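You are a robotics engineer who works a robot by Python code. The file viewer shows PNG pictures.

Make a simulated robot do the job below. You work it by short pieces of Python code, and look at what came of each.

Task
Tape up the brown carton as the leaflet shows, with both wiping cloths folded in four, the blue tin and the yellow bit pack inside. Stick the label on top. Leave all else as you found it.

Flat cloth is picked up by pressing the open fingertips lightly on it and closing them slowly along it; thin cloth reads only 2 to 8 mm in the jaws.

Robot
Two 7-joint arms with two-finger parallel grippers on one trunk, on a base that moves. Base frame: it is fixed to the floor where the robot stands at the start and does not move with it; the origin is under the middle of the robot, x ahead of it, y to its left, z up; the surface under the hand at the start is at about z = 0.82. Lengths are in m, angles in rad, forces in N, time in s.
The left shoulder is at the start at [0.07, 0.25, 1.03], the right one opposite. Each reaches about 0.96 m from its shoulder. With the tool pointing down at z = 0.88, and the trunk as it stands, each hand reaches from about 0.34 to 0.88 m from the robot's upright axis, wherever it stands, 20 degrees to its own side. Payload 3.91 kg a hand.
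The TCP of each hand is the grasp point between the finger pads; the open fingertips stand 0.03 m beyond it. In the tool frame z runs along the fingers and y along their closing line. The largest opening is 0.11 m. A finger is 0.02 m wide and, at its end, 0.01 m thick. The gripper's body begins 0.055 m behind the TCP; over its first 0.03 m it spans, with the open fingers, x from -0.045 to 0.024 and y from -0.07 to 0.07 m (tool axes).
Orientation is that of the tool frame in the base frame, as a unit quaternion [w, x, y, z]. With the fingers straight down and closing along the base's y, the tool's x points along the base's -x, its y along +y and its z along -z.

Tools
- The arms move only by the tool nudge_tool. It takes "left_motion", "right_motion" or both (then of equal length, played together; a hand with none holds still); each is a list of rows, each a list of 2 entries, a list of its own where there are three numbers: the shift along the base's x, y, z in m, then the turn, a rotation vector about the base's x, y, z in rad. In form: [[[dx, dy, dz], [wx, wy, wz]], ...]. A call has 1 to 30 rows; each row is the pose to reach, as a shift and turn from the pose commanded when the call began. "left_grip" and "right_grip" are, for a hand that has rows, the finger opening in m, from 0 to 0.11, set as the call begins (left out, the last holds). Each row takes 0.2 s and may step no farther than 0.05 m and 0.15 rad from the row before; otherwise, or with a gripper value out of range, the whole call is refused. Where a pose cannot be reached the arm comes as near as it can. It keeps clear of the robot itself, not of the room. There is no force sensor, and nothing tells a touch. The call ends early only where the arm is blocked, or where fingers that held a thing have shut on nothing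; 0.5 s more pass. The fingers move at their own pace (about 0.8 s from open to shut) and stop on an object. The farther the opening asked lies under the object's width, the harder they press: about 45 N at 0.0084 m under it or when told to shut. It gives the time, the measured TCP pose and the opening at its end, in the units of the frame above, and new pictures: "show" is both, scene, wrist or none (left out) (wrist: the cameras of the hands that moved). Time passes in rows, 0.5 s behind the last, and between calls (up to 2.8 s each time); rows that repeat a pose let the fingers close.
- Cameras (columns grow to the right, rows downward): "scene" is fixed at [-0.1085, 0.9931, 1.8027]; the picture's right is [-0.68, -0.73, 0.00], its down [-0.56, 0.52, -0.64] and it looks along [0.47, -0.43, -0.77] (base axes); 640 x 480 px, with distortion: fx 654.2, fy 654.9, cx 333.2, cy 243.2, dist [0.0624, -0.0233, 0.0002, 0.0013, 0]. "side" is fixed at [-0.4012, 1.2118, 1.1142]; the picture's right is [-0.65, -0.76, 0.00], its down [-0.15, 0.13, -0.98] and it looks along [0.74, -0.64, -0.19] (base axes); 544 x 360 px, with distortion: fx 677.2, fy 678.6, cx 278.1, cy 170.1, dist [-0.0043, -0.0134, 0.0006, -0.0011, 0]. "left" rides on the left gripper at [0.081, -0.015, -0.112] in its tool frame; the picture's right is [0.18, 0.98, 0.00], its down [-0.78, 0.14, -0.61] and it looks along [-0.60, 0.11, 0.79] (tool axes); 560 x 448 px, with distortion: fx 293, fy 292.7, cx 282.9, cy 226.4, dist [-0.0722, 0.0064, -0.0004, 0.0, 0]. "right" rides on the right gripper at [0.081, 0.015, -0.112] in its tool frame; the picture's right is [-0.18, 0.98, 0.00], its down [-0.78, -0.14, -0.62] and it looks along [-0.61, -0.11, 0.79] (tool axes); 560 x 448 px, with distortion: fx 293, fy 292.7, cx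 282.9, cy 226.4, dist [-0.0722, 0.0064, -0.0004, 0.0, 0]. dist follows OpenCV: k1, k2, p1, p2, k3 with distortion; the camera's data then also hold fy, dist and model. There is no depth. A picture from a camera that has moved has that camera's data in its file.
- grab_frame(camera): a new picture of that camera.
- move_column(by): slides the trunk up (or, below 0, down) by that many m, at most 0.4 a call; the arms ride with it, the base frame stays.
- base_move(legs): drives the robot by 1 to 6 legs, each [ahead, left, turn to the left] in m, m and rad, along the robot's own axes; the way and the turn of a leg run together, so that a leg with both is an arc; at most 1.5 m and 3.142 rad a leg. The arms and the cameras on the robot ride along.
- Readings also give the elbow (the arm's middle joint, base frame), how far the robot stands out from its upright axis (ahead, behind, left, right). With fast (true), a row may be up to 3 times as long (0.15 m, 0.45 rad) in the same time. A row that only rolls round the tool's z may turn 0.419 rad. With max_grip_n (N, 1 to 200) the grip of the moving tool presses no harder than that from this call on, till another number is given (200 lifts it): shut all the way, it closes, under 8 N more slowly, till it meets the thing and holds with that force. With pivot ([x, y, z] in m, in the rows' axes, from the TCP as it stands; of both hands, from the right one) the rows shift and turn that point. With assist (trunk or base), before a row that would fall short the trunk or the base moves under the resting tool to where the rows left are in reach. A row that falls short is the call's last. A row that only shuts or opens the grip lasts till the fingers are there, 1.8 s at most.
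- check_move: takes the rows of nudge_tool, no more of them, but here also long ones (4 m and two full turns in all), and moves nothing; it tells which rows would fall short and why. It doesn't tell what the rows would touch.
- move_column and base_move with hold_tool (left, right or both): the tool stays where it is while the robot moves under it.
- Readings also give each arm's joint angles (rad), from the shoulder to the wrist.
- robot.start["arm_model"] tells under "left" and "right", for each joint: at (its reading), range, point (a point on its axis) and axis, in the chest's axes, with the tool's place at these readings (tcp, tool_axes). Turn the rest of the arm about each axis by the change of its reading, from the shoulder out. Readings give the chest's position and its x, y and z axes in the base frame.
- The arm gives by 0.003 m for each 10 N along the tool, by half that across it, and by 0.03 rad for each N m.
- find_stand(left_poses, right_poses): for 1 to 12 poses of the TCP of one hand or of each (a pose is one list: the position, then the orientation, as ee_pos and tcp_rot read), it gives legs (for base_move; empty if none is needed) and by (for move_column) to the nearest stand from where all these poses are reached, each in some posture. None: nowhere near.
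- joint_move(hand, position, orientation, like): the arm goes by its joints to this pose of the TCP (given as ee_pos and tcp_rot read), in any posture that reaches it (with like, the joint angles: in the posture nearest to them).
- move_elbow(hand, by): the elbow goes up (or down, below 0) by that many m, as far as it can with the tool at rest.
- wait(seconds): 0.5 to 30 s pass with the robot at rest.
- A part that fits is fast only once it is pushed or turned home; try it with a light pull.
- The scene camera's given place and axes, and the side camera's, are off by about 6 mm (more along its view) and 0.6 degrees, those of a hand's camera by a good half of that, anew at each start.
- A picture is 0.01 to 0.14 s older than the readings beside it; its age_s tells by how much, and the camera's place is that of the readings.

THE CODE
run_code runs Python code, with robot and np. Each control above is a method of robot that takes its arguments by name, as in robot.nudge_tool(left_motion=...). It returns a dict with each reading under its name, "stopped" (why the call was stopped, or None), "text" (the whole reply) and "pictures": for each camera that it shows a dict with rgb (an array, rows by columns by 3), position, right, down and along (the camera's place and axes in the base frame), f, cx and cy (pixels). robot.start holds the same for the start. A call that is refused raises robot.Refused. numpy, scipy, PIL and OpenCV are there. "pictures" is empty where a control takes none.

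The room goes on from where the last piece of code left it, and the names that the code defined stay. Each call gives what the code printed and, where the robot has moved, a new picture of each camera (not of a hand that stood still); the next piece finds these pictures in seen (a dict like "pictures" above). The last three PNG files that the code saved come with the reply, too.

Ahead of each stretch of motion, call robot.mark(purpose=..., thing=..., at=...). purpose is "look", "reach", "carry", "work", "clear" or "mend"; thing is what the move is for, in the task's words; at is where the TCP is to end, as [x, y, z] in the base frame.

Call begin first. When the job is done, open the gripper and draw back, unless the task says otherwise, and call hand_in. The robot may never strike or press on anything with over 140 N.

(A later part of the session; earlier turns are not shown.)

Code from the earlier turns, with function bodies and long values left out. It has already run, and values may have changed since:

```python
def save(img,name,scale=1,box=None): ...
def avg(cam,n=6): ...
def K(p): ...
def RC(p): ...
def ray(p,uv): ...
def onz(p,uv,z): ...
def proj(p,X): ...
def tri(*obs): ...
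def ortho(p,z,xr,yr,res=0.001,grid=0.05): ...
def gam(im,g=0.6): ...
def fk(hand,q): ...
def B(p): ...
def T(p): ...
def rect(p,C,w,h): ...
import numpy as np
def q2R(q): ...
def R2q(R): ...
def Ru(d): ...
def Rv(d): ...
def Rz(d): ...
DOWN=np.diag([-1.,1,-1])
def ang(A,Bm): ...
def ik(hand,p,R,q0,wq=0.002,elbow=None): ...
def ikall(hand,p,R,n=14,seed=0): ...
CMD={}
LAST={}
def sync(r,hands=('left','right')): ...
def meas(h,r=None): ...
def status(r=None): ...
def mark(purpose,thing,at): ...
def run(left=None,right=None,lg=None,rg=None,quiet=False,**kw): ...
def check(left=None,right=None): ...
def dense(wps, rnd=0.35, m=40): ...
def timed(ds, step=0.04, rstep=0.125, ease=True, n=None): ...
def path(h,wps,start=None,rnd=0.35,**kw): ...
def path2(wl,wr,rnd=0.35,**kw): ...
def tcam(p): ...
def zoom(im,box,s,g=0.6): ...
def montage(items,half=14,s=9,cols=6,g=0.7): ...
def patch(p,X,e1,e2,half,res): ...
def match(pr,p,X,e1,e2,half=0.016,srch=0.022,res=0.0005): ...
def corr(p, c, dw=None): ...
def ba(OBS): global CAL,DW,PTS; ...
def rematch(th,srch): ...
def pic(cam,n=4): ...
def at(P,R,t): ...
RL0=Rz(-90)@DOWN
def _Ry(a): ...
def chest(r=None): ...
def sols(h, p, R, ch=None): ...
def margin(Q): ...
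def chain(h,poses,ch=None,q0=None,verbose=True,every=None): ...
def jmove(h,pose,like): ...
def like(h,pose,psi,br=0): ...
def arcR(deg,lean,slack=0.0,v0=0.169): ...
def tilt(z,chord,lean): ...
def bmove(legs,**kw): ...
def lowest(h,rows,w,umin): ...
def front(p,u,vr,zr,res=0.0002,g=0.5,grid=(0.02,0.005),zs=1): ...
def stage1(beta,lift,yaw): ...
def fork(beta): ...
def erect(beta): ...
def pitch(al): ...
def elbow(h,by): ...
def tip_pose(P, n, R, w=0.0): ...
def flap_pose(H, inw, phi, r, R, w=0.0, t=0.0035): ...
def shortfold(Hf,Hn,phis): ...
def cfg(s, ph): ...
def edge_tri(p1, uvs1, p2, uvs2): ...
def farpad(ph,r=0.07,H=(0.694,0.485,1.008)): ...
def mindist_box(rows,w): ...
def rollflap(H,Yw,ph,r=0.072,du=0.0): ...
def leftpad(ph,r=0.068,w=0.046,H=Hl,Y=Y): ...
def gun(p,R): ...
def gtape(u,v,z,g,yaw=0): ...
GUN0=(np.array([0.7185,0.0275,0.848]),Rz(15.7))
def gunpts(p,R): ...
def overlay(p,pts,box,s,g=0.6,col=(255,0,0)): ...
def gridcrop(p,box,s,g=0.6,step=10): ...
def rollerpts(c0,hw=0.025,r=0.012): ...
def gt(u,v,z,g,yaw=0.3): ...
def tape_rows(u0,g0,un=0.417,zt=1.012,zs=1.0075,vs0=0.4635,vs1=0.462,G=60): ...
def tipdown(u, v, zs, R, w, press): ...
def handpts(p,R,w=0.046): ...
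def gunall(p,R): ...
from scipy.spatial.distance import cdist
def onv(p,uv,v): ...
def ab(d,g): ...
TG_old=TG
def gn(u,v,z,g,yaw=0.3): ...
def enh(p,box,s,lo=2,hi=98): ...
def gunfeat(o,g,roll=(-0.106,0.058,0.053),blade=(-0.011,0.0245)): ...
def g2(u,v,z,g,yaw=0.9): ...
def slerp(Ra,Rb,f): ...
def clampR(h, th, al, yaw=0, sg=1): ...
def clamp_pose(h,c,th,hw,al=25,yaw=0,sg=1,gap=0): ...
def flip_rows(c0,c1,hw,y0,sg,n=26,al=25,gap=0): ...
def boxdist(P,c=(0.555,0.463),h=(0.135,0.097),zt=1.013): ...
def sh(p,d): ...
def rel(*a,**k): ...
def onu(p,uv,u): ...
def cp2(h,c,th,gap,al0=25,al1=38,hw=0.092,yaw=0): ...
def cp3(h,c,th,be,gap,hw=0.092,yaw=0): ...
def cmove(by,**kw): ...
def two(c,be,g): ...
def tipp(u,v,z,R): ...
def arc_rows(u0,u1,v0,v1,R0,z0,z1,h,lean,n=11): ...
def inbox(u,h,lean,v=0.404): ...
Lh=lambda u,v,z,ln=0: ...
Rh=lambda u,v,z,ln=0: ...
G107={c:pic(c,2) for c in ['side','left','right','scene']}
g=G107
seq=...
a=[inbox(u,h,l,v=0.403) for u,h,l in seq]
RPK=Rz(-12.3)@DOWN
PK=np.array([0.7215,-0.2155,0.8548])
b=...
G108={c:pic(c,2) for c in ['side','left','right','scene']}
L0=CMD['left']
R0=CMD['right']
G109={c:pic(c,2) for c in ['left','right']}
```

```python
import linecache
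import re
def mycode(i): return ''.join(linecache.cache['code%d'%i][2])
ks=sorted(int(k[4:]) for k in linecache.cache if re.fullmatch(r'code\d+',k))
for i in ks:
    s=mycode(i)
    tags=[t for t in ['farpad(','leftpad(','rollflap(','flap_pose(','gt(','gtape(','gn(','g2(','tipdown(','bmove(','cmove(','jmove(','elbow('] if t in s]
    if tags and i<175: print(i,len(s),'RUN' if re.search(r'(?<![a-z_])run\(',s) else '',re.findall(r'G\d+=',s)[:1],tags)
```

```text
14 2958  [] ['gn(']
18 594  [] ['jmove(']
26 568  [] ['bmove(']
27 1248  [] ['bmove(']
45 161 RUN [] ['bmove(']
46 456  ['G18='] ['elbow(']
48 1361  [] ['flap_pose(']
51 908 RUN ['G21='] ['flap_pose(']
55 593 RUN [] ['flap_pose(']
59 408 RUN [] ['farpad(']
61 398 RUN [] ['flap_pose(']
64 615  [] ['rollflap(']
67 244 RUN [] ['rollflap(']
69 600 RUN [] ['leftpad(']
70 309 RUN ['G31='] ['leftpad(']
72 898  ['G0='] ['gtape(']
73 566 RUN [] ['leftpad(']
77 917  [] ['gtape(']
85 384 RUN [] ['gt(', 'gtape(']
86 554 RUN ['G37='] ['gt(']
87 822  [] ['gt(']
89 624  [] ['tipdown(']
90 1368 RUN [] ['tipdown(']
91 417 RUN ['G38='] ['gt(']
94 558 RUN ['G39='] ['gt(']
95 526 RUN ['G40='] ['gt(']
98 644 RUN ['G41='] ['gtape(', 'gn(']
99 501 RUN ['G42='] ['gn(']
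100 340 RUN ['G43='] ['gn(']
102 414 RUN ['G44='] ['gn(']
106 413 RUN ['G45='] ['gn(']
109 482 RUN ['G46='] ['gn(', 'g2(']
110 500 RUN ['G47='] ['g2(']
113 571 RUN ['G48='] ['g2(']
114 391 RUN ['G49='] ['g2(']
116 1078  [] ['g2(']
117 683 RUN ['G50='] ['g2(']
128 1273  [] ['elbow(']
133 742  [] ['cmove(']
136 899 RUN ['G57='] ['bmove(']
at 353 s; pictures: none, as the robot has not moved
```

```python
TG=TG_old
gr=gun(*GUN0)
b0=np.array([0.0326,-0.295,1.341])
def shifted(ps,base): return [(np.array(p)+b0-np.array(base),R) for p,R in ps]
ZTOP=0.924;VC=0.425
tapeP=[gt(0.70,VC,ZTOP+0.05,0),gt(0.682,VC,ZTOP-0.052,0),gt(0.675,VC,ZTOP+0.01,0),gt(0.58,VC,ZTOP+0.01,5),gt(0.50,VC,ZTOP+0.01,30),gt(0.43,VC,ZTOP+0.01,52),gt(0.40,VC,ZTOP,58),gt(0.405,VC,ZTOP-0.06,58),gt(0.405,VC,ZTOP-0.05,36),gt(0.38,VC,ZTOP-0.05,40)]
Hh=np.array([0.432,0.335,0.92])
flapP=[sh(rollflap(Hh,np.eye(3),0),(0,0,0.05))]+[rollflap(Hh,np.eye(3),p,r=0.07) for p in (0,25,50,70)]+[sh(rollflap(Hh,np.eye(3),70,r=0.07),(-0.048,0,0))]
for base in [(0.033,0.385,1.34),(-0.01,0.385,1.30),(-0.05,0.385,1.23),(-0.05,0.385,1.30),(-0.09,0.385,1.23)]:
    print('== base',base)
    print(' tape',end=' ');chain('right',shifted(tapeP,base))
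    print(' flap',end=' ');chain('right',shifted(flapP,base))
    print(' gun',end=' ');chain('right',shifted([gr,sh(gr,(0,0,0.08))],base))
    print(' tin',end=' ');chain('left',shifted([tipp(0.831,0.544,0.824,Rv(-20)@DOWN),tipp(0.831,0.544,0.90,Rv(-20)@DOWN)],base))
```

```text
9 -0.95 -0.87  0.64] psi -5 el [ 0.08 -0.52  0.94]
    1 [ 0.51 -0.35  1.1 ] [-0.19 -0.03 -0.63  2.2  -1.06 -0.7   0.77] psi -10 el [ 0.04 -0.52  0.95]
    2 [ 0.51 -0.32  1.1 ] [-0.11  0.01 -0.74  2.15 -1.15 -0.82  0.45] psi -5 el [ 0.07 -0.53  0.94]
    3 [ 0.51 -0.29  1.08] [-0.04  0.05 -0.85  2.07 -1.21 -0.91  0.14] psi 0 el [ 0.09 -0.55  0.94]
    4 [ 0.51 -0.28  1.06] [ 0.02  0.09 -0.92  2.   -1.24 -0.99 -0.1 ] psi 5 el [ 0.12 -0.56  0.94]
    5 [ 0.47 -0.28  1.06] [-0.07  0.11 -0.98  2.07 -1.33 -1.02 -0.08] psi 0 el [ 0.08 -0.57  0.94]
right branch 1 cost 1.4 min margin 0.15 at 5
    0 [ 0.51 -0.35  1.15] [ 0.62  0.44 -1.33  2.29  2.32  1.58 -1.91] psi 50 el [ 0.31 -0.7   1.04]
    1 [ 0.51 -0.35  1.1 ] [ 0.57  0.47 -1.39  2.2   2.24  1.52 -1.79] psi 50 el [ 0.29 -0.71  1.04]
    2 [ 0.51 -0.32  1.1 ] [ 0.61  0.4  -1.44  2.15  2.24  1.57 -2.21] psi 50 el [ 0.31 -0.68  1.03]
    3 [ 0.51 -0.29  1.08] [ 0.7   0.34 -1.57  2.07  2.27  1.66 -2.56] psi 55 el [ 0.34 -0.66  1.05]
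    4 [ 0.51 -0.28  1.06] [ 0.84  0.3  -1.74  2.    2.35  1.77 -2.77] psi 65 el [ 0.38 -0.64  1.08]
    5 [ 0.47 -0.28  1.06] [ 0.78  0.28 -1.78  2.07  2.26  1.85 -2.82] psi 59 el [ 0.37 -0.64  1.06]
 gun right branch 0 cost 0.1 min margin 0.50 at 1
    0 [ 0.59 -0.68  0.97] [ 1.51  0.85 -2.    1.46  1.69 -1.42  0.3 ] psi 110 el [ 0.37 -0.84  1.32]
    1 [ 0.59 -0.68  1.05] [ 1.7   0.89 -2.06  1.55  1.78 -1.51  0.31] psi 110 el [ 0.36 -0.85  1.37]
right branch 1 cost 0.6 min margin 0.16 at 0
    0 [ 0.59 -0.68  0.97] [ 1.34  0.89 -1.74  1.46 -1.57  1.54 -2.84] psi 100 el [ 0.36 -0.84  1.28]
    1 [ 0.59 -0.68  1.05] [ 1.42  0.94 -1.65  1.55 -1.54  1.7  -2.81] psi 95 el [ 0.34 -0.86  1.3 ]
 tin left branch 0 cost 0.2 min margin 0.28 at 0
    0 [ 0.9  -0.14  0.96] [ 1.25  0.03 -1.17  0.32  0.99 -1.05  0.32] psi 65 el [ 0.49 -0.05  1.22]
    1 [ 0.9  -0.14  1.04] [ 1.3   0.14 -1.15  0.57  0.96 -1.21  0.42] psi 65 el [ 0.49 -0.01  1.24]
left branch 1 cost 0.4 min margin 0.21 at 0
    0 [ 0.9  -0.14  0.96] [ 1.34  0.04 -1.77  0.32 -1.57  0.95 -2.79] psi 100 el [ 0.49 -0.05  1.24]
    1 [ 0.9  -0.14  1.04] [ 1.46  0.15 -1.76  0.57 -1.62  1.05 -2.66] psi 100 el [ 0.5  -0.01  1.29]
== base (-0.05, 0.385, 1.3)
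 tape right branch 0 cost 1.5 min margin 0.35 at 1
    0 [ 0.82 -0.27  1.23] [ 1.1   0.01 -0.57  0.58  2.44 -1.3   1.49] psi 29 el [ 0.46 -0.54  1.17]
    1 [ 0.8  -0.27  1.13] [ 1.04 -0.04 -0.59  0.39  2.46 -1.42  1.3 ] psi 29 el [ 0.45 -0.52  1.15]
    2 [ 0.79 -0.27  1.19] [ 0.99  0.04 -0.58  0.71  2.43 -1.27  1.48] psi 29 el [ 0.44 -0.55  1.13]
    3 [ 0.68 -0.27  1.19] [ 0.7   0.18 -0.58  1.31  2.34 -1.05  1.58] psi 29 el [ 0.36 -0.61  1.05]
    4 [ 0.51 -0.27  1.18] [ 0.41  0.3  -0.59  1.81  2.2  -1.01  1.3 ] psi 29 el [ 0.26 -0.66  1.  ]
    5 [ 0.37 -0.27  1.13] [ 0.16  0.4  -0.64  2.09  2.05 -1.02  0.93] psi 29 el [ 0.17 -0.69  0.98]
    6 [ 0.33 -0.27  1.1 ] [ 0.06  0.44 -0.68  2.14  2.   -1.02  0.78] psi 29 el [ 0.13 -0.7   0.98]
    7 [ 0.33 -0.27  1.04] [ 0.03  0.43 -0.7   2.    2.05 -1.07  0.6 ] psi 29 el [ 0.12 -0.7   0.97]
    8 [ 0.39 -0.27  1.11] [ 0.19  0.45 -0.72  1.99  2.22 -0.93  1.  ] psi 35 el [ 0.18 -0.71  0.99]
    9 [ 0.36 -0.27  1.1 ] [ 0.13  0.48 -0.75  2.06  2.19 -0.91  0.92] psi 35 el [ 0.16 -0.72  0.99]
right branch 1 cost 1.4 min margin 0.35 at 1
    0 [ 0.82 -0.27  1.23] [ 1.15  0.06 -0.83  0.58 -0.43  1.26 -1.71] psi 45 el [ 0.47 -0.56  1.19]
    1 [ 0.8  -0.27  1.13] [ 1.06 -0.01 -0.76  0.39 -0.5   1.4  -1.87] psi 40 el [ 0.45 -0.53  1.16]
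    2 [ 0.79 -0.27  1.19] [ 1.02  0.08 -0.75  0.71 -0.53  1.23 -1.72] psi 40 el [ 0.45 -0.57  1.15]
    3 [ 0.68 -0.27  1.19] [ 0.77  0.27 -0.74  1.31 -0.61  0.98 -1.66] psi 40 el [ 0.38 -0.64  1.07]
    4 [ 0.51 -0.27  1.18] [ 0.5   0.41 -0.73  1.81 -0.77  0.91 -1.96] psi 40 el [ 0.29 -0.69  1.02]
    5 [ 0.37 -0.27  1.13] [ 0.27  0.51 -0.79  2.09 -0.96  0.89 -2.31] psi 40 el [ 0.2  -0.73  1.  ]
    6 [ 0.33 -0.27  1.1 ] [ 0.12  0.5  -0.75  2.14 -1.08  0.95 -2.41] psi 35 el [ 0.15 -0.72  0.99]
    7 [ 0.33 -0.27  1.04] [ 0.03  0.43 -0.7   2.   -1.09  1.07 -2.54] psi 29 el [ 0.12 -0.7   0.97]
    8 [ 0.39 -0.27  1.11] [ 0.19  0.45 -0.72  1.99 -0.92  0.93 -2.14] psi 35 el [ 0.18 -0.71  0.99]
    9 [ 0.36 -0.27  1.1 ] [ 0.13  0.48 -0.75  2.06 -0.96  0.91 -2.23] psi 35 el [ 0.16 -0.72  0.99]
 flap right branch 0 cost 0.5 min margin 0.34 at 0
    0 [ 0.51 -0.35  1.08] [ 0.24  0.38 -1.09  2.17 -1.04 -1.24  1.21] psi 29 el [ 0.19 -0.68  0.98]
    1 [ 0.51 -0.35  1.03] [ 0.2   0.4  -1.11  2.06 -1.13 -1.19  1.36] psi 29 el [ 0.18 -0.68  0.98]
    2 [ 0.51 -0.32  1.03] [ 0.26  0.34 -1.18  2.   -1.14 -1.25  0.93] psi 29 el [ 0.2  -0.66  0.97]
    3 [ 0.51 -0.29  1.01] [ 0.29  0.29 -1.24  1.92 -1.16 -1.28  0.54] psi 29 el [ 0.21 -0.64  0.97]
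    4 [ 0.51 -0.28  0.99] [ 0.29  0.27 -1.27  1.85 -1.18 -1.29  0.25] psi 29 el [ 0.21 -0.63  0.97]
    5 [ 0.47 -0.28  0.99] [ 0.22  0.28 -1.32  1.91 -1.26 -1.34  0.23] psi 25 el [ 0.19 -0.64  0.96]
right branch 1 cost 0.8 min margin 0.27 at 5
    0 [ 0.51 -0.35  1.08] [ 0.47  0.46 -1.32  2.17  2.18  1.44 -1.8 ] psi 45 el [ 0.27 -0.71  1.02]
    1 [ 0.51 -0.35  1.03] [ 0.43  0.47 -1.35  2.06  2.1   1.4  -1.67] psi 45 el [ 0.25 -0.71  1.01]
    2 [ 0.51 -0.32  1.03] [ 0.47  0.4  -1.42  2.    2.11  1.45 -2.1 ] psi 45 el [ 0.27 -0.68  1.01]
    3 [ 0.51 -0.29  1.01] [ 0.57  0.34 -1.55  1.92  2.15  1.54 -2.46] psi 50 el [ 0.3  -0.66  1.02]
    4 [ 0.51 -0.28  0.99] [ 0.71  0.3  -1.73  1.85  2.24  1.66 -2.68] psi 59 el [ 0.35 -0.65  1.04]
    5 [ 0.47 -0.28  0.99] [ 0.65  0.3  -1.77  1.91  2.16  1.74 -2.72] psi 55 el [ 0.33 -0.64  1.03]
 gun right branch 0 cost 0.1 min margin 0.56 at 1
    0 [ 0.59 -0.68  0.9 ] [ 1.35  0.8  -1.95  1.35  1.63 -1.35  0.27] psi 110 el [ 0.38 -0.82  1.27]
    1 [ 0.59 -0.68  0.98] [ 1.53  0.86 -2.01  1.48  1.7  -1.43  0.3 ] psi 110 el [ 0.37 -0.84  1.32]
right branch 1 cost 0.8 min margin 0.13 at 0
    0 [ 0.59 -0.68  0.9 ] [ 1.28  0.82 -1.82  1.35 -1.58  1.41 -2.87] psi 105 el [ 0.37 -0.82  1.25]
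    1 [ 0.59 -0.68  0.98] [ 1.36  0.89 -1.74  1.48 -1.56  1.55 -2.83] psi 100 el [ 0.35 -0.85  1.28]
 tin out of reach [0]
== base (-0.09, 0.385, 1.23)
 tape out of reach [0, 1]
 flap right branch 0 cost 0.6 min margin 0.30 at 0
    0 [ 0.55 -0.35  1.15] [ 0.06  0.05 -0.69  2.21 -0.88 -0.94  0.72] psi 5 el [ 0.14 -0.55  0.94]
    1 [ 0.55 -0.35  1.1 ] [ 0.    0.09 -0.7   2.13 -1.   -0.85  0.89] psi 5 el [ 0.11 -0.57  0.94]
    2 [ 0.55 -0.32  1.1 ] [ 0.09  0.11 -0.82  2.07 -1.05 -0.96  0.55] psi 10 el [ 0.15 -0.58  0.95]
    3 [ 0.55 -0.29  1.08] [ 0.16  0.14 -0.93  2.   -1.1  -1.05  0.23] psi 14 el [ 0.17 -0.58  0.95]
    4 [ 0.55 -0.28  1.06] [ 0.22  0.16 -1.02  1.93 -1.12 -1.12 -0.01] psi 20 el [ 0.19 -0.59  0.96]
    5 [ 0.51 -0.28  1.06] [ 0.13  0.18 -1.06  2.02 -1.2  -1.15 -0.03] psi 14 el [ 0.16 -0.6   0.95]
right branch 1 cost 1.0 min margin 0.21 at 5
    0 [ 0.55 -0.35  1.15] [ 0.63  0.44 -1.25  2.21  2.38  1.49 -1.9 ] psi 50 el [ 0.32 -0.7   1.05]
    1 [ 0.55 -0.35  1.1 ] [ 0.57  0.46 -1.3   2.13  2.29  1.43 -1.79] psi 50 el [ 0.3  -0.71  1.04]
    2 [ 0.55 -0.32  1.1 ] [ 0.69  0.4  -1.43  2.07  2.32  1.53 -2.16] psi 55 el [ 0.34 -0.68  1.05]
    3 [ 0.55 -0.29  1.08] [ 0.78  0.34 -1.56  2.    2.35  1.61 -2.51] psi 59 el [ 0.36 -0.66  1.07]
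    4 [ 0.55 -0.28  1.06] [ 0.91  0.3  -1.74  1.93  2.43  1.71 -2.71] psi 70 el [ 0.4  -0.65  1.1 ]
    5 [ 0.51 -0.28  1.06] [ 0.85  0.29 -1.76  2.02  2.35  1.79 -2.77] psi 65 el [ 0.38 -0.64  1.08]
 gun right branch 0 cost 0.1 min margin 0.47 at 1
    0 [ 0.63 -0.68  0.97] [ 1.49  0.77 -1.97  1.3   1.72 -1.45  0.22] psi 110 el [ 0.39 -0.81  1.31]
    1 [ 0.63 -0.68  1.05] [ 1.66  0.81 -2.02  1.39  1.8  -1.53  0.24] psi 110 el [ 0.38 -0.82  1.36]
right branch 1 cost 1.0 min margin 0.09 at 0
    0 [ 0.63 -0.68  0.97] [ 1.35  0.8  -1.73  1.3  -1.55  1.56 -2.91] psi 100 el [ 0.38 -0.82  1.28]
    1 [ 0.63 -0.68  1.05] [ 1.43  0.85 -1.65  1.39 -1.54  1.71 -2.88] psi 95 el [ 0.37 -0.83  1.3 ]
 tin out of reach [0, 1]
at 353 s; pictures: none, as the robot has not moved
```

```python
import io,contextlib
def marg(h,ps,base):
    s=io.StringIO()
    with contextlib.redirect_stdout(s): chain(h,shifted(ps,base))
    L=s.getvalue().split('\n');return [l for l in L if 'branch' in l or 'out of' in l][0]
for base in [(0.033,0.385,1.34),(0.0,0.385,1.34),(-0.02,0.385,1.34),(-0.02,0.385,1.31),(-0.035,0.385,1.30)]:
    print('== base',base)
    print(' tape',marg('right',tapeP,base));print(' flap',marg('right',flapP,base));print(' gun',marg('right',[gr,sh(gr,(0,0,0.08))],base))
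    print(' tin',marg('left',[tipp(0.831,0.544,0.824,Rv(-15)@DOWN),tipp(0.831,0.544,0.90,Rv(-15)@DOWN)],base))
print(LAST['r']['stands out'],LAST['r']['trunk travel left (down, up)'])
```

```text
== base (0.033, 0.385, 1.34)
 tape right branch 0 cost 1.4 min margin 0.31 at 6
 flap right branch 0 cost 0.5 min margin 0.31 at 0
 gun right branch 0 cost 0.1 min margin 0.59 at 1
 tin left branch 0 cost 0.1 min margin 0.61 at 0
== base (0.0, 0.385, 1.34)
 tape right branch 0 cost 1.3 min margin 0.36 at 6
 flap right branch 0 cost 0.5 min margin 0.35 at 0
 gun right branch 0 cost 0.1 min margin 0.58 at 1
 tin left branch 0 cost 0.8 min margin 0.09 at 0
== base (-0.02, 0.385, 1.34)
 tape right branch 0 cost 1.3 min margin 0.40 at 6
 flap right branch 0 cost 0.4 min margin 0.38 at 0
 gun right branch 0 cost 0.1 min margin 0.57 at 1
 tin out of reach [0]
== base (-0.02, 0.385, 1.31)
 tape right branch 0 cost 1.4 min margin 0.33 at 6
 flap right branch 0 cost 0.5 min margin 0.32 at 0
 gun right branch 0 cost 0.1 min margin 0.54 at 1
 tin out of reach [0]
== base (-0.035, 0.385, 1.3)
 tape right branch 0 cost 1.4 min margin 0.34 at 6
 flap right branch 0 cost 0.5 min margin 0.32 at 0
 gun right branch 0 cost 0.1 min margin 0.52 at 1
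 tin out of reach [0]
[0.74, 0.29, 0.8, 0.32] [-0.777, 0.163]
at 353 s; pictures: none, as the robot has not moved
```

```python
L0=CMD['left'];R0=CMD['right']
wl=[(L0[0]+np.array([0.012,0.002,0.07]),L0[1]),(np.array([0.525,0.41,1.04]),Ru(3)@RL0),(np.array([0.52,0.435,1.09]),RL0)]
wr=[(R0[0]+np.array([-0.003,0,0.05]),R0[1]),(np.array([0.69,-0.28,1.01]),Rz(-6)@DOWN),(np.array([0.65,-0.40,1.10]),DOWN)]
a,b=path2(wl,wr)
print(len(a),check(a,b)['text'])
for x in a:
    A=handpts(x[0],x[1],0.09);m=A[:,2]<1.015
    if m.any(): print(np.round(x[0],3),np.round(A[m].min(0),3),np.round(A[m].max(0),3))
mark('carry','yellow bit pack',b[-1][0])
run(a,b)
G110={c:pic(c,4) for c in ['left','right','scene']}
save(gam(G110['left']['rgb'],0.55),'a.png',2)
```

```text
every row is in reach
10 every row is in reach
[0.512 0.401 0.912] [0.435 0.347 0.876] [0.578 0.493 1.013]
[0.516 0.401 0.933] [0.438 0.349 0.898] [0.582 0.428 1.014]
[0.52  0.402 0.955] [0.444 0.351 0.919] [0.584 0.429 1.014]
[0.522 0.403 0.977] [0.463 0.39  0.942] [0.582 0.417 1.012]
[0.523 0.405 0.998] [0.466 0.395 0.965] [0.582 0.418 1.002]
[0.524 0.408 1.02 ] [0.468 0.399 0.988] [0.582 0.42  0.992]
[0.524 0.412 1.042] [0.467 0.404 1.011] [0.581 0.424 1.012]
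t 356.0 stopped: None base [ 0.0326 -0.2949] -0.6 chest z 1.3414
  left [0.5185 0.4353 1.0901] err [-1.5  0.3  0.1] rot [ 0.5 -0.6 -0.3] w 0.09 q [ 1.1   1.5  -1.21  1.32  1.56 -1.44 -1.74] elb [0.15 0.35 1.33]
  right [ 0.6484 -0.4013  1.0998] err [-1.6 -1.3 -0.2] rot [-0.5  0.4  0.3] w 0.0444 q [ 1.21  0.44 -1.19  1.58  1.24 -1.8   1.03] elb [ 0.44 -0.7   1.22]
at 356 s; pictures: scene, right, left, side, a.png
```

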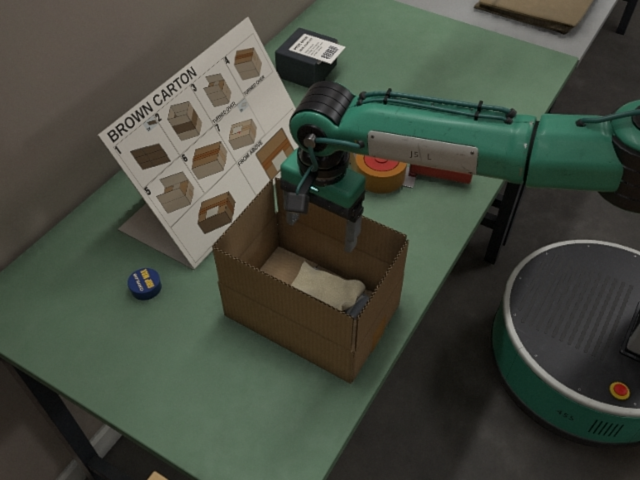

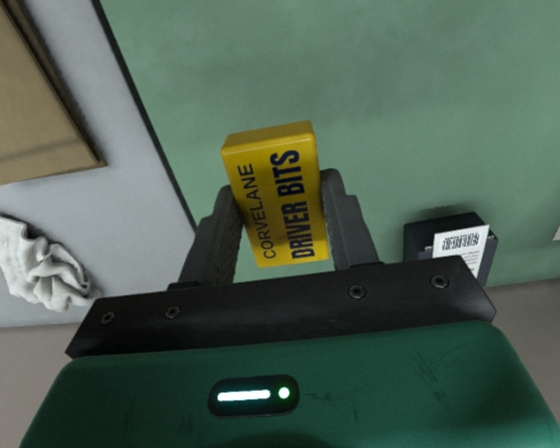

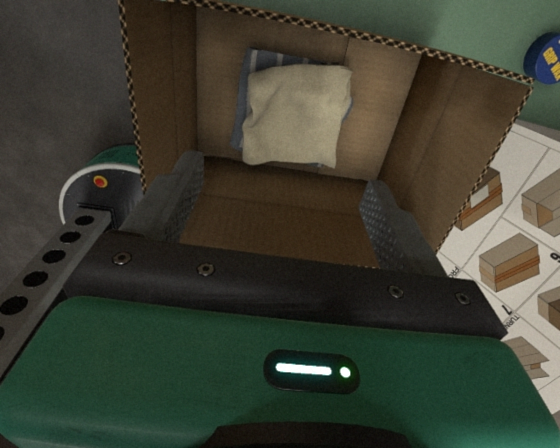

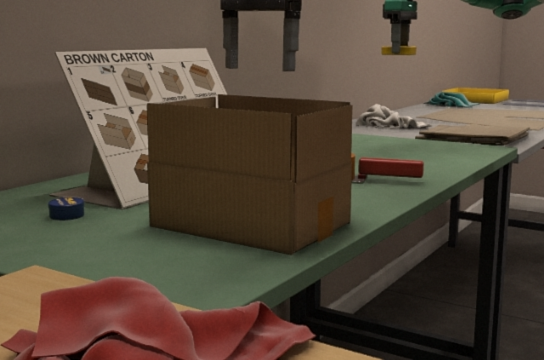

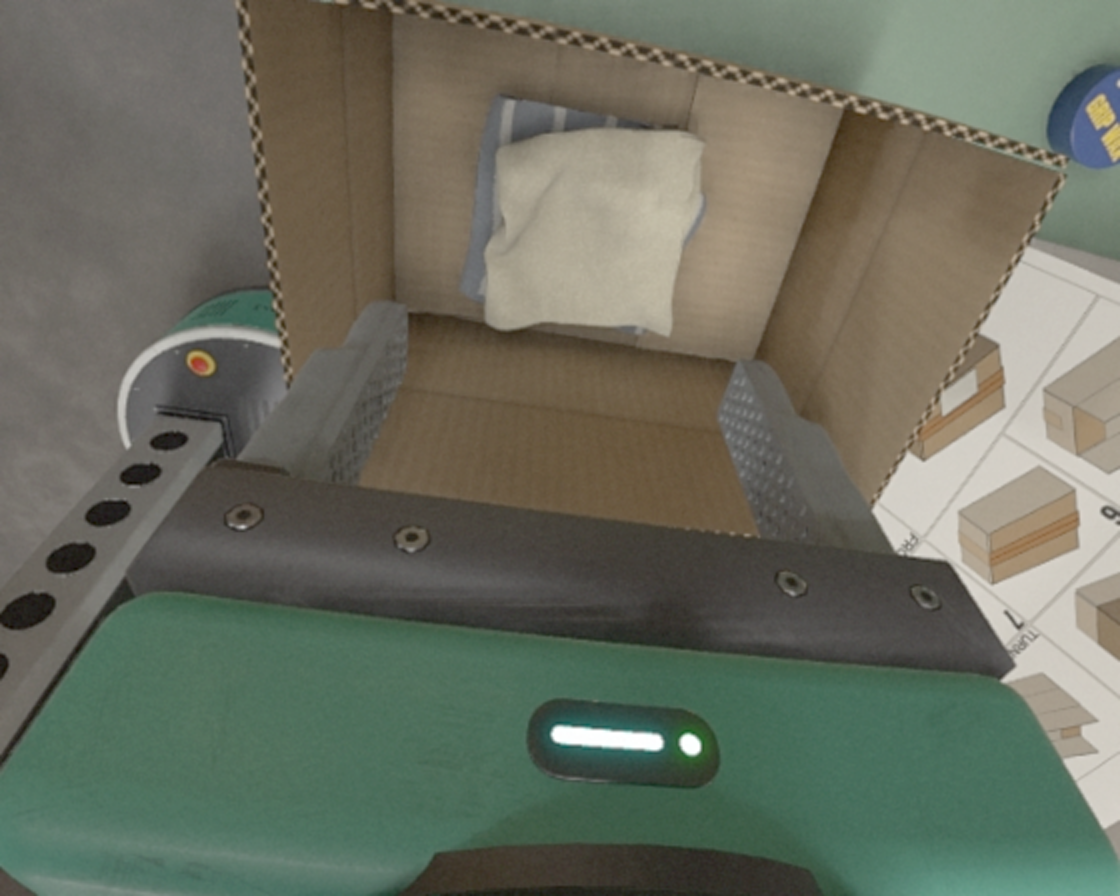

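```python
mark('carry','yellow bit pack',[0.63,0.28,1.10])
r=bmove([[-0.028,0.68,0.0]],hold_tool='left')
G111={c:pic(c,4) for c in ['left','right','scene','side']}
save(np.hstack([gam(G111['left']['rgb'],0.6),gam(G111['right']['rgb'],0.6)]),'b.png',1.4)
```

```text
t 370.5 stopped: None base [0.0103 0.4106] -1.35 chest z 1.3421
  left [0.5227 0.4524 1.0915] err [ 2.7 17.4  1.5] rot [ 0.5 -0.3 -1. ] w 0.09 q [ 1.26  0.46 -1.37  1.91  1.32 -1.72 -0.17] elb [0.44 0.81 1.23]
  right [0.6305 0.2952 1.1002] err [-1.6 -1.3 -0.2] rot [-0.5  0.4  0.3] w 0.0444 q [ 1.21  0.44 -1.19  1.59  1.24 -1.8   1.03] elb [ 0.42 -0.    1.22]
at 370 s; pictures: scene, right, left, side, b.png
```

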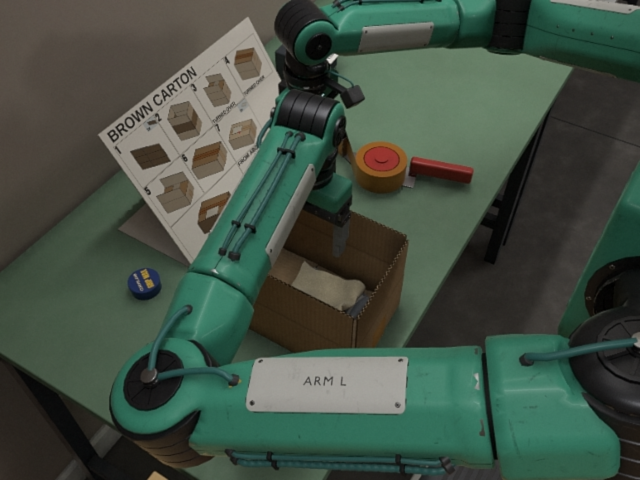

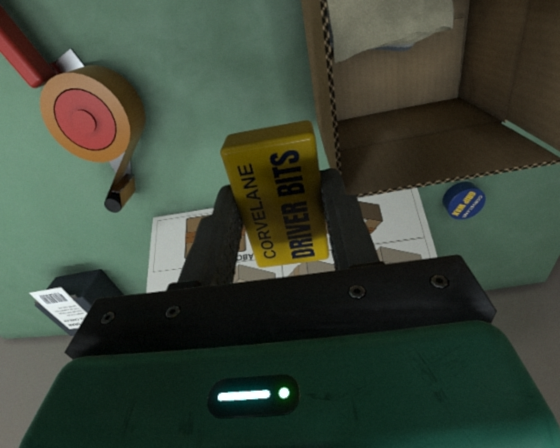

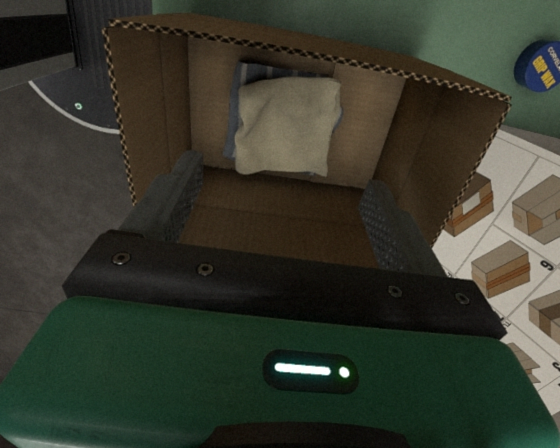

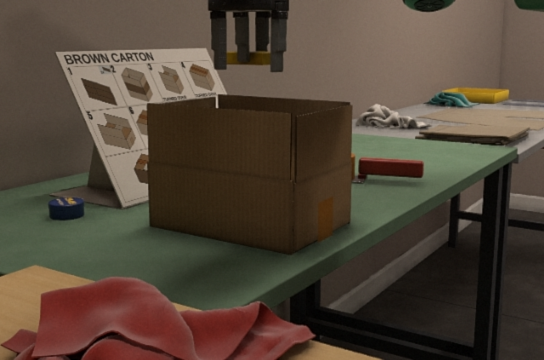

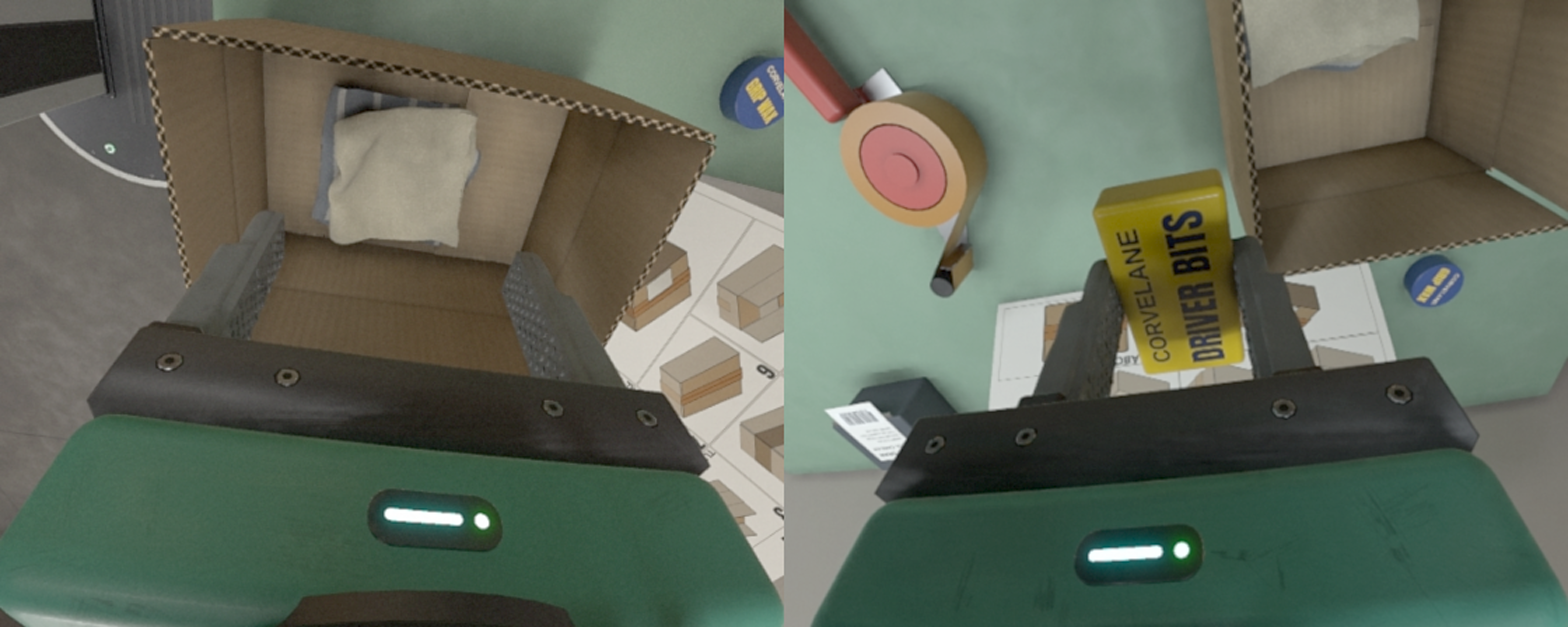

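```python
m=meas('left');CMD['left']=(m[0]+np.array([0.0012,0,-0.0005]),Rz(-0.7)@RL0)
g=G111
save(np.hstack([gridcrop(g['left'],(90,5,150,60),10,g=0.55),gridcrop(g['left'],(470,70,530,125),10,g=0.55)]),'a.png')
save(np.hstack([gridcrop(g['right'],(310,80,370,210),6,g=0.55),gridcrop(g['right'],(440,80,560,210),6,g=0.55)]),'b.png')
save(gridcrop(g['side'],(135,85,365,260),6,g=0.55),'c.png')
```

```text
at 370 s; pictures: a.png, b.png, c.png
```

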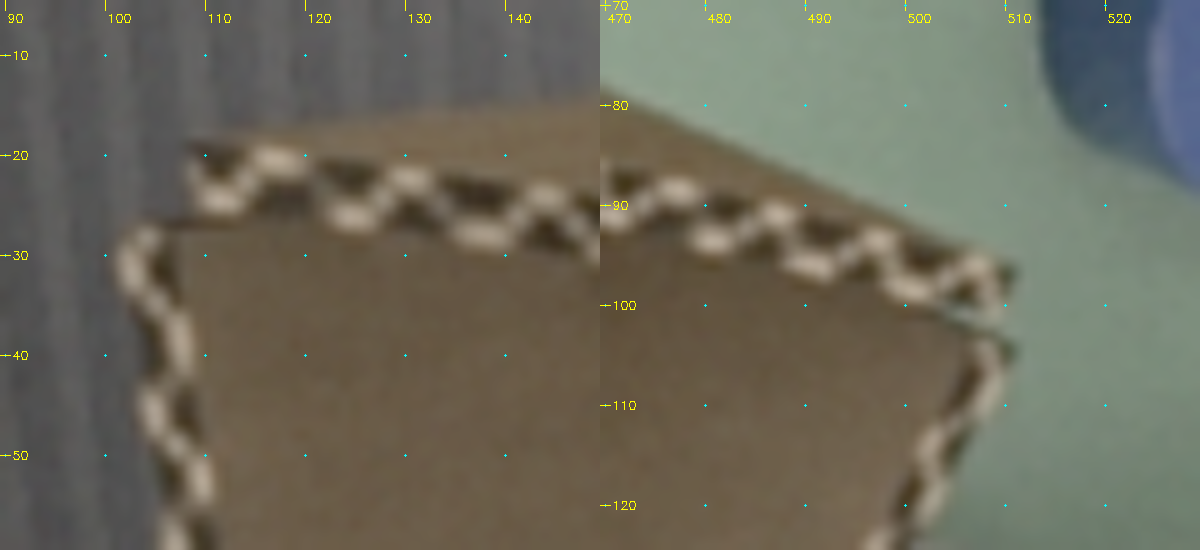

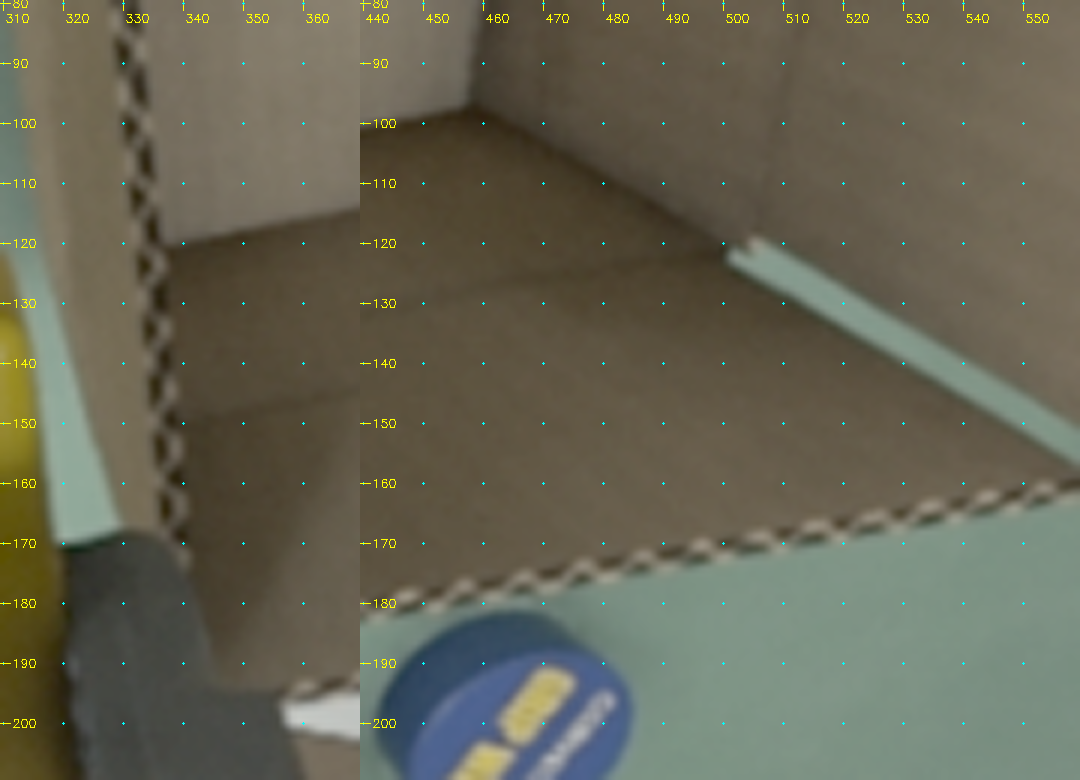

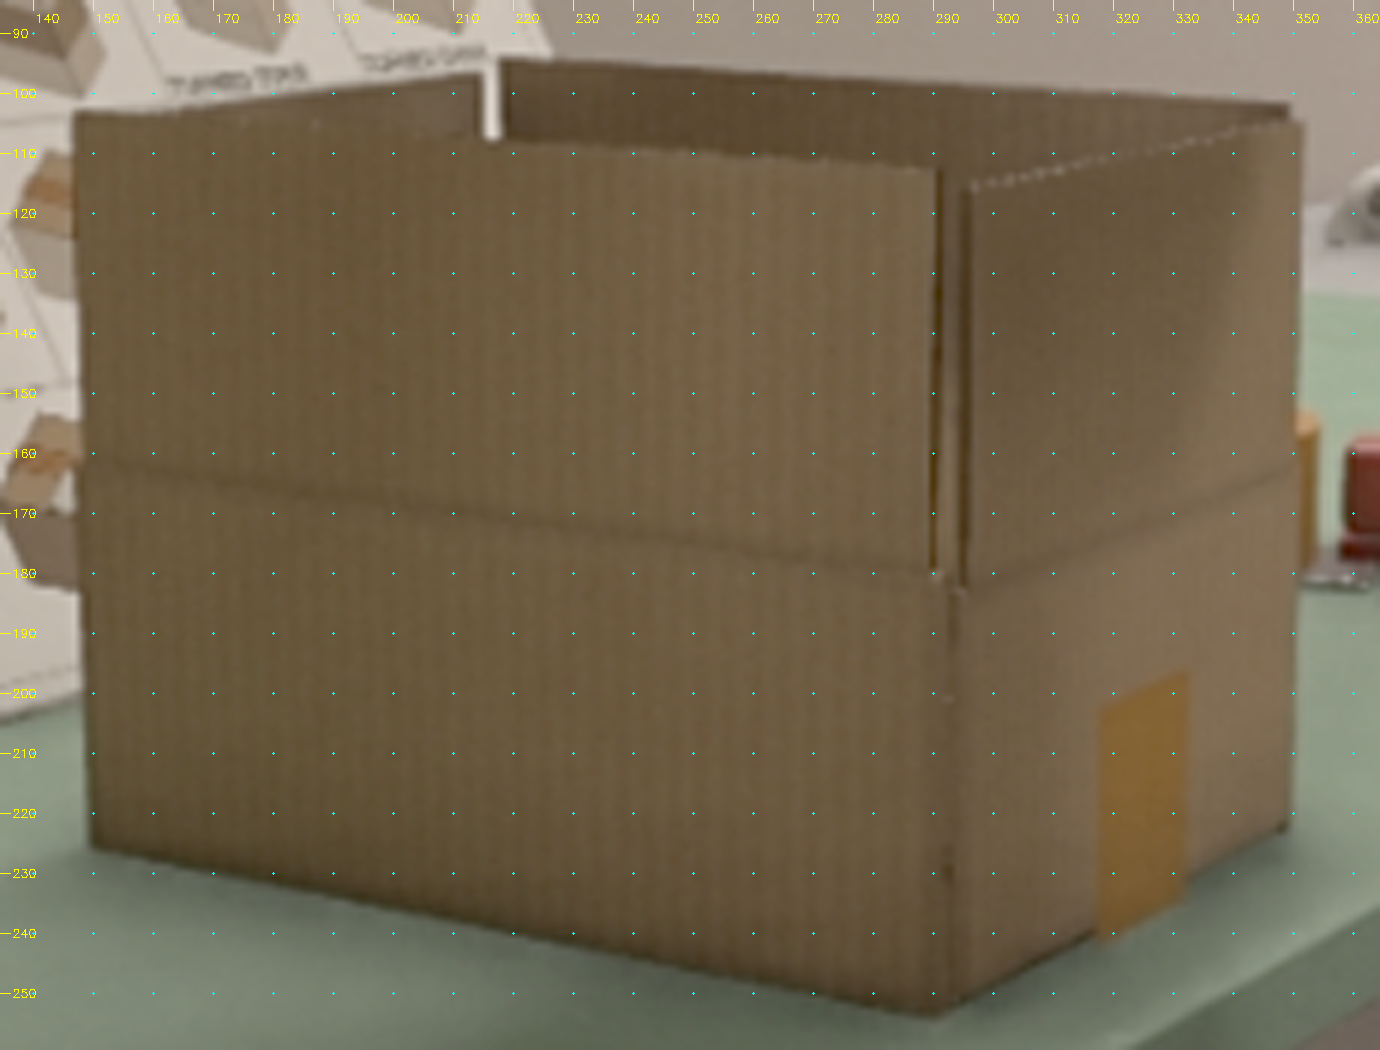

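```python
g=G111
for z in (1.012,1.015,1.018):
    A=onz(g['left'],(109,22),z);Bq=onz(g['left'],(509.5,98.5),z);print(z,'left flap top',A.round(4),Bq.round(4),round(np.linalg.norm(A-Bq),4),round(np.degrees(np.arctan2((Bq-A)[1],(Bq-A)[0])),2))
print('near flap top L',onz(g['left'],(104,29),1.011).round(4),onz(g['left'],(132,200),1.011).round(4),'far flap top L',onz(g['left'],(508,104),1.011).round(4),onz(g['left'],(436,243),1.011).round(4))
print('R: right flap top',[onz(g['right'],uv,1.015).round(4) for uv in [(323.5,2),(331,85),(338,165)]])
print('R: far flap top',[onz(g['right'],uv,1.011).round(4) for uv in [(360,194.5),(450,179.5),(555,161.5)]])
print('R: floor corner',onz(g['right'],(458,96.5),0.826).round(4),'hinge corner',onz(g['right'],(501,121),0.92).round(4))
S=g['side']
b1=onz(S,(149.5,225.5),0.8185);b2=onz(S,(290.5,254),0.8185);b3=onz(S,(349,223),0.8185);print('side bottom',b1.round(4),b2.round(4),b3.round(4))
for uv in [(147,103),(291,113),(290,180),(148,161)]: print(uv,onv(S,uv,0.519).round(4))
for uv in [(296,115.5),(295,183),(351,105),(350,161.5),(317.5,202),(332.5,196)]: print(uv,onu(S,uv,0.413).round(4))
print('tin',tri((g['right'],(466,203)),(G110['scene'],(144.5,281.5))),onz(g['left'],(553,68),0.846))
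# cloth height
for nm,p,q in [('far +v corner',(443,68),(351,66)),('near -v corner',(232,244),(247,163)),('near +v',(232,85),(249,75)),('far -v',(389,236),(335,166))]:
    print(nm,tri((G109['left'],p),(G110['left'],q)))
```

```text
1.012 left flap top [0.4147 0.5115 1.012 ] [0.6631 0.5102 1.012 ] 0.2484 -0.29
1.015 left flap top [0.4162 0.5118 1.015 ] [0.6607 0.5105 1.015 ] 0.2446 -0.29
1.018 left flap top [0.4176 0.5121 1.018 ] [0.6583 0.5109 1.018 ] 0.2407 -0.29
near flap top L [0.4108 0.5075 1.011 ] [0.4113 0.3901 1.011 ] far flap top L [0.665  0.5067 1.011 ] [0.6732 0.3842 1.011 ]
R: right flap top [array([0.548 , 0.3338, 1.015 ]), array([0.592 , 0.3335, 1.015 ]), array([0.6475, 0.3334, 1.015 ])]
R: far flap top [array([0.6782, 0.3491, 1.011 ]), array([0.6765, 0.4194, 1.011 ]), array([0.6738, 0.5011, 1.011 ])]
R: floor corner [0.6732 0.5107 0.826 ] hinge corner [0.6739 0.511  0.92  ]
side bottom [0.6798 0.5112 0.8185] [0.4182 0.5131 0.8185] [0.4207 0.3302 0.8185]
(147, 103) [0.6678 0.519  1.0125]
(291, 113) [0.4144 0.519  1.0127]
(290, 180) [0.4156 0.519  0.9234]
(148, 161) [0.6703 0.519  0.9238]
(296, 115.5) [0.413  0.5086 1.0085]
(295, 183) [0.413  0.5105 0.918 ]
(351, 105) [0.413  0.3471 1.0084]
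(350, 161.5) [0.413  0.3467 0.9215]
(317.5, 202) [0.413  0.448  0.8787]
(332.5, 196) [0.413  0.4025 0.8783]
tin (array([0.8338, 0.5425, 0.8371]), [0.0006, 0.0006]) [0.8306 0.5349 0.846 ]
far +v corner (array([0.5882, 0.4726, 0.857 ]), [0.0013, 0.0013])
near -v corner (array([0.4871, 0.3273, 0.8297]), [0.0018, 0.0018])
near +v (array([0.4805, 0.4463, 0.8552]), [0.001, 0.001])
far -v (array([0.6082, 0.3491, 0.84  ]), [0.0008, 0.0008])
at 370 s; pictures: none, as the robot has not moved
```

```python
g=G111
print('leaflet left edge',tri((g['right'],(416,189)),(G110['scene'],(195,267.5))),tri((G107['left'],(538,107)),(G110['scene'],(99,135))))
RT_=Rz(45)@Ru(-25)@RL0
TIN=np.array([0.831,0.536])
gT=tipp(TIN[0],TIN[1],0.8275,RT_)
preT=(gT[0]-0.07*RT_[:,2],RT_)
wl=[(np.array([0.62,0.565,1.085]),Rz(15)@Ru(-8)@RL0),(np.array([0.755,0.60,1.02]),Rz(36)@Ru(-20)@RL0),preT]
wr=[(np.array([0.615,0.305,1.10]),DOWN),(np.array([0.56,0.40,1.095]),DOWN),(np.array([0.546,0.422,1.03]),DOWN),(np.array([0.546,0.422,0.975]),DOWN)]
a,b=path2(wl,wr)
print(len(a),check(a+[gT],b+[b[-1]])['text'])
def leafd(P):
    # distance to the leaflet sheet (rectangle)
    o=np.array([0.78,0.07,0.8185]);e=np.array([0.145,0,0.2715]);Ln=np.linalg.norm(e);e/=Ln
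    s=np.clip((P-o)@e,0,Ln);t=np.clip(P[:,1]-0.07,0,0.42);Q=o+s[:,None]*e+t[:,None]*np.array([0,1,0]);return np.linalg.norm(P-Q,axis=1).min()
for x,y in zip(a+[gT],b+[b[-1]]):
    A=handpts(x[0],x[1],0.08);Bp=handpts(y[0],y[1],0.044)
    print(np.round(x[0],3),np.round(y[0],3),'hands %.3f Lbox %.3f Lleaf %.3f'%(cdist(A,Bp).min(),boxdist(A,(0.542,0.422),(0.133,0.094),1.013),leafd(A)))
```

```text
leaflet left edge (array([0.7897, 0.4635, 0.8304]), [0.0088, 0.0088]) (array([0.9455, 0.4536, 1.07  ]), [0.0017, 0.0017])
every row is in reach
12 every row is in reach
[0.537 0.468 1.09 ] [0.621 0.302 1.1  ] hands 0.054 Lbox 0.047 Lleaf 0.282
[0.561 0.496 1.089] [0.607 0.319 1.099] hands 0.067 Lbox 0.045 Lleaf 0.260
[0.585 0.525 1.087] [0.596 0.339 1.098] hands 0.072 Lbox 0.044 Lleaf 0.239
[0.612 0.55  1.083] [0.584 0.358 1.097] hands 0.070 Lbox 0.042 Lleaf 0.220
[0.643 0.569 1.073] [0.573 0.378 1.096] hands 0.068 Lbox 0.039 Lleaf 0.198
[0.675 0.579 1.058] [0.562 0.396 1.09 ] hands 0.063 Lbox 0.033 Lleaf 0.173
[0.708 0.588 1.043] [0.555 0.408 1.073] hands 0.081 Lbox 0.031 Lleaf 0.153
[0.74  0.594 1.025] [0.551 0.415 1.052] hands 0.111 Lbox 0.046 Lleaf 0.138
[0.764 0.592 0.997] [0.547 0.42  1.03 ] hands 0.128 Lbox 0.064 Lleaf 0.120
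[0.78  0.582 0.965] [0.546 0.422 1.008] hands 0.132 Lbox 0.053 Lleaf 0.088
[0.795 0.571 0.933] [0.546 0.422 0.985] hands 0.132 Lbox 0.054 Lleaf 0.057
[0.801 0.566 0.918] [0.546 0.422 0.975] hands 0.133 Lbox 0.055 Lleaf 0.043
[0.822 0.545 0.855] [0.546 0.422 0.975] hands 0.153 Lbox 0.055 Lleaf 0.012
at 370 s; pictures: scene, side
```

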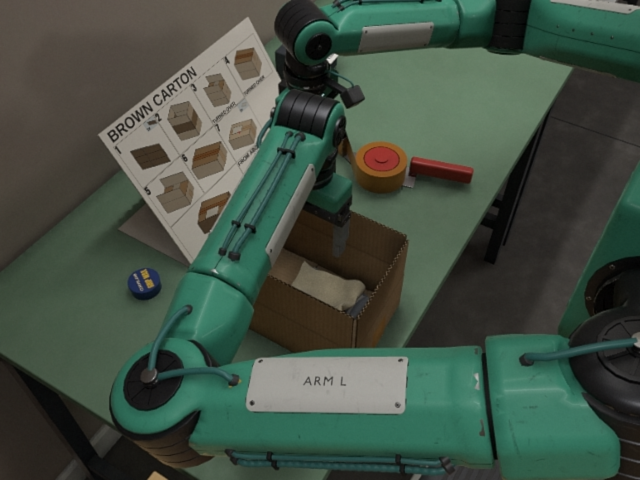

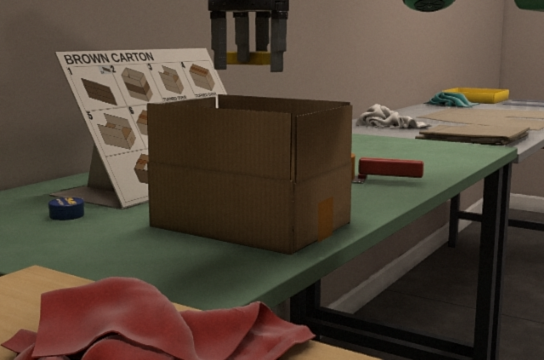

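```python
mark('carry','yellow bit pack',[0.546,0.422,0.875])
run(a,b,lg=0.074)
G112={c:pic(c,3) for c in ['left','right']}
save(np.hstack([gam(G112['left']['rgb'],0.6),gam(G112['right']['rgb'],0.55)]),'b.png',1.4)
save(ortho(G112['left'],0.842,(0.76,0.90),(0.46,0.60),0.0002,grid=0.02),'a.png')
```

```text
t 373.7 stopped: None base [0.0103 0.4106] -1.35 chest z 1.342
  left [0.7999 0.5668 0.9178] err [-1.2  0.9 -0.3] rot [0.6 0.  0. ] w 0.0741 q [ 1.03  0.41 -1.18  0.99  1.18 -1.01 -0.29] elb [0.42 0.79 1.16]
  right [0.5445 0.4214 0.9747] err [-1.5 -0.6 -0.3] rot [-0.6  0.4  0.3] w 0.0444 q [ 1.07  0.24 -1.41  1.61  1.09 -1.63  1.29] elb [0.42 0.07 1.16]
at 374 s; pictures: scene, right, left, side, b.png, a.png
```

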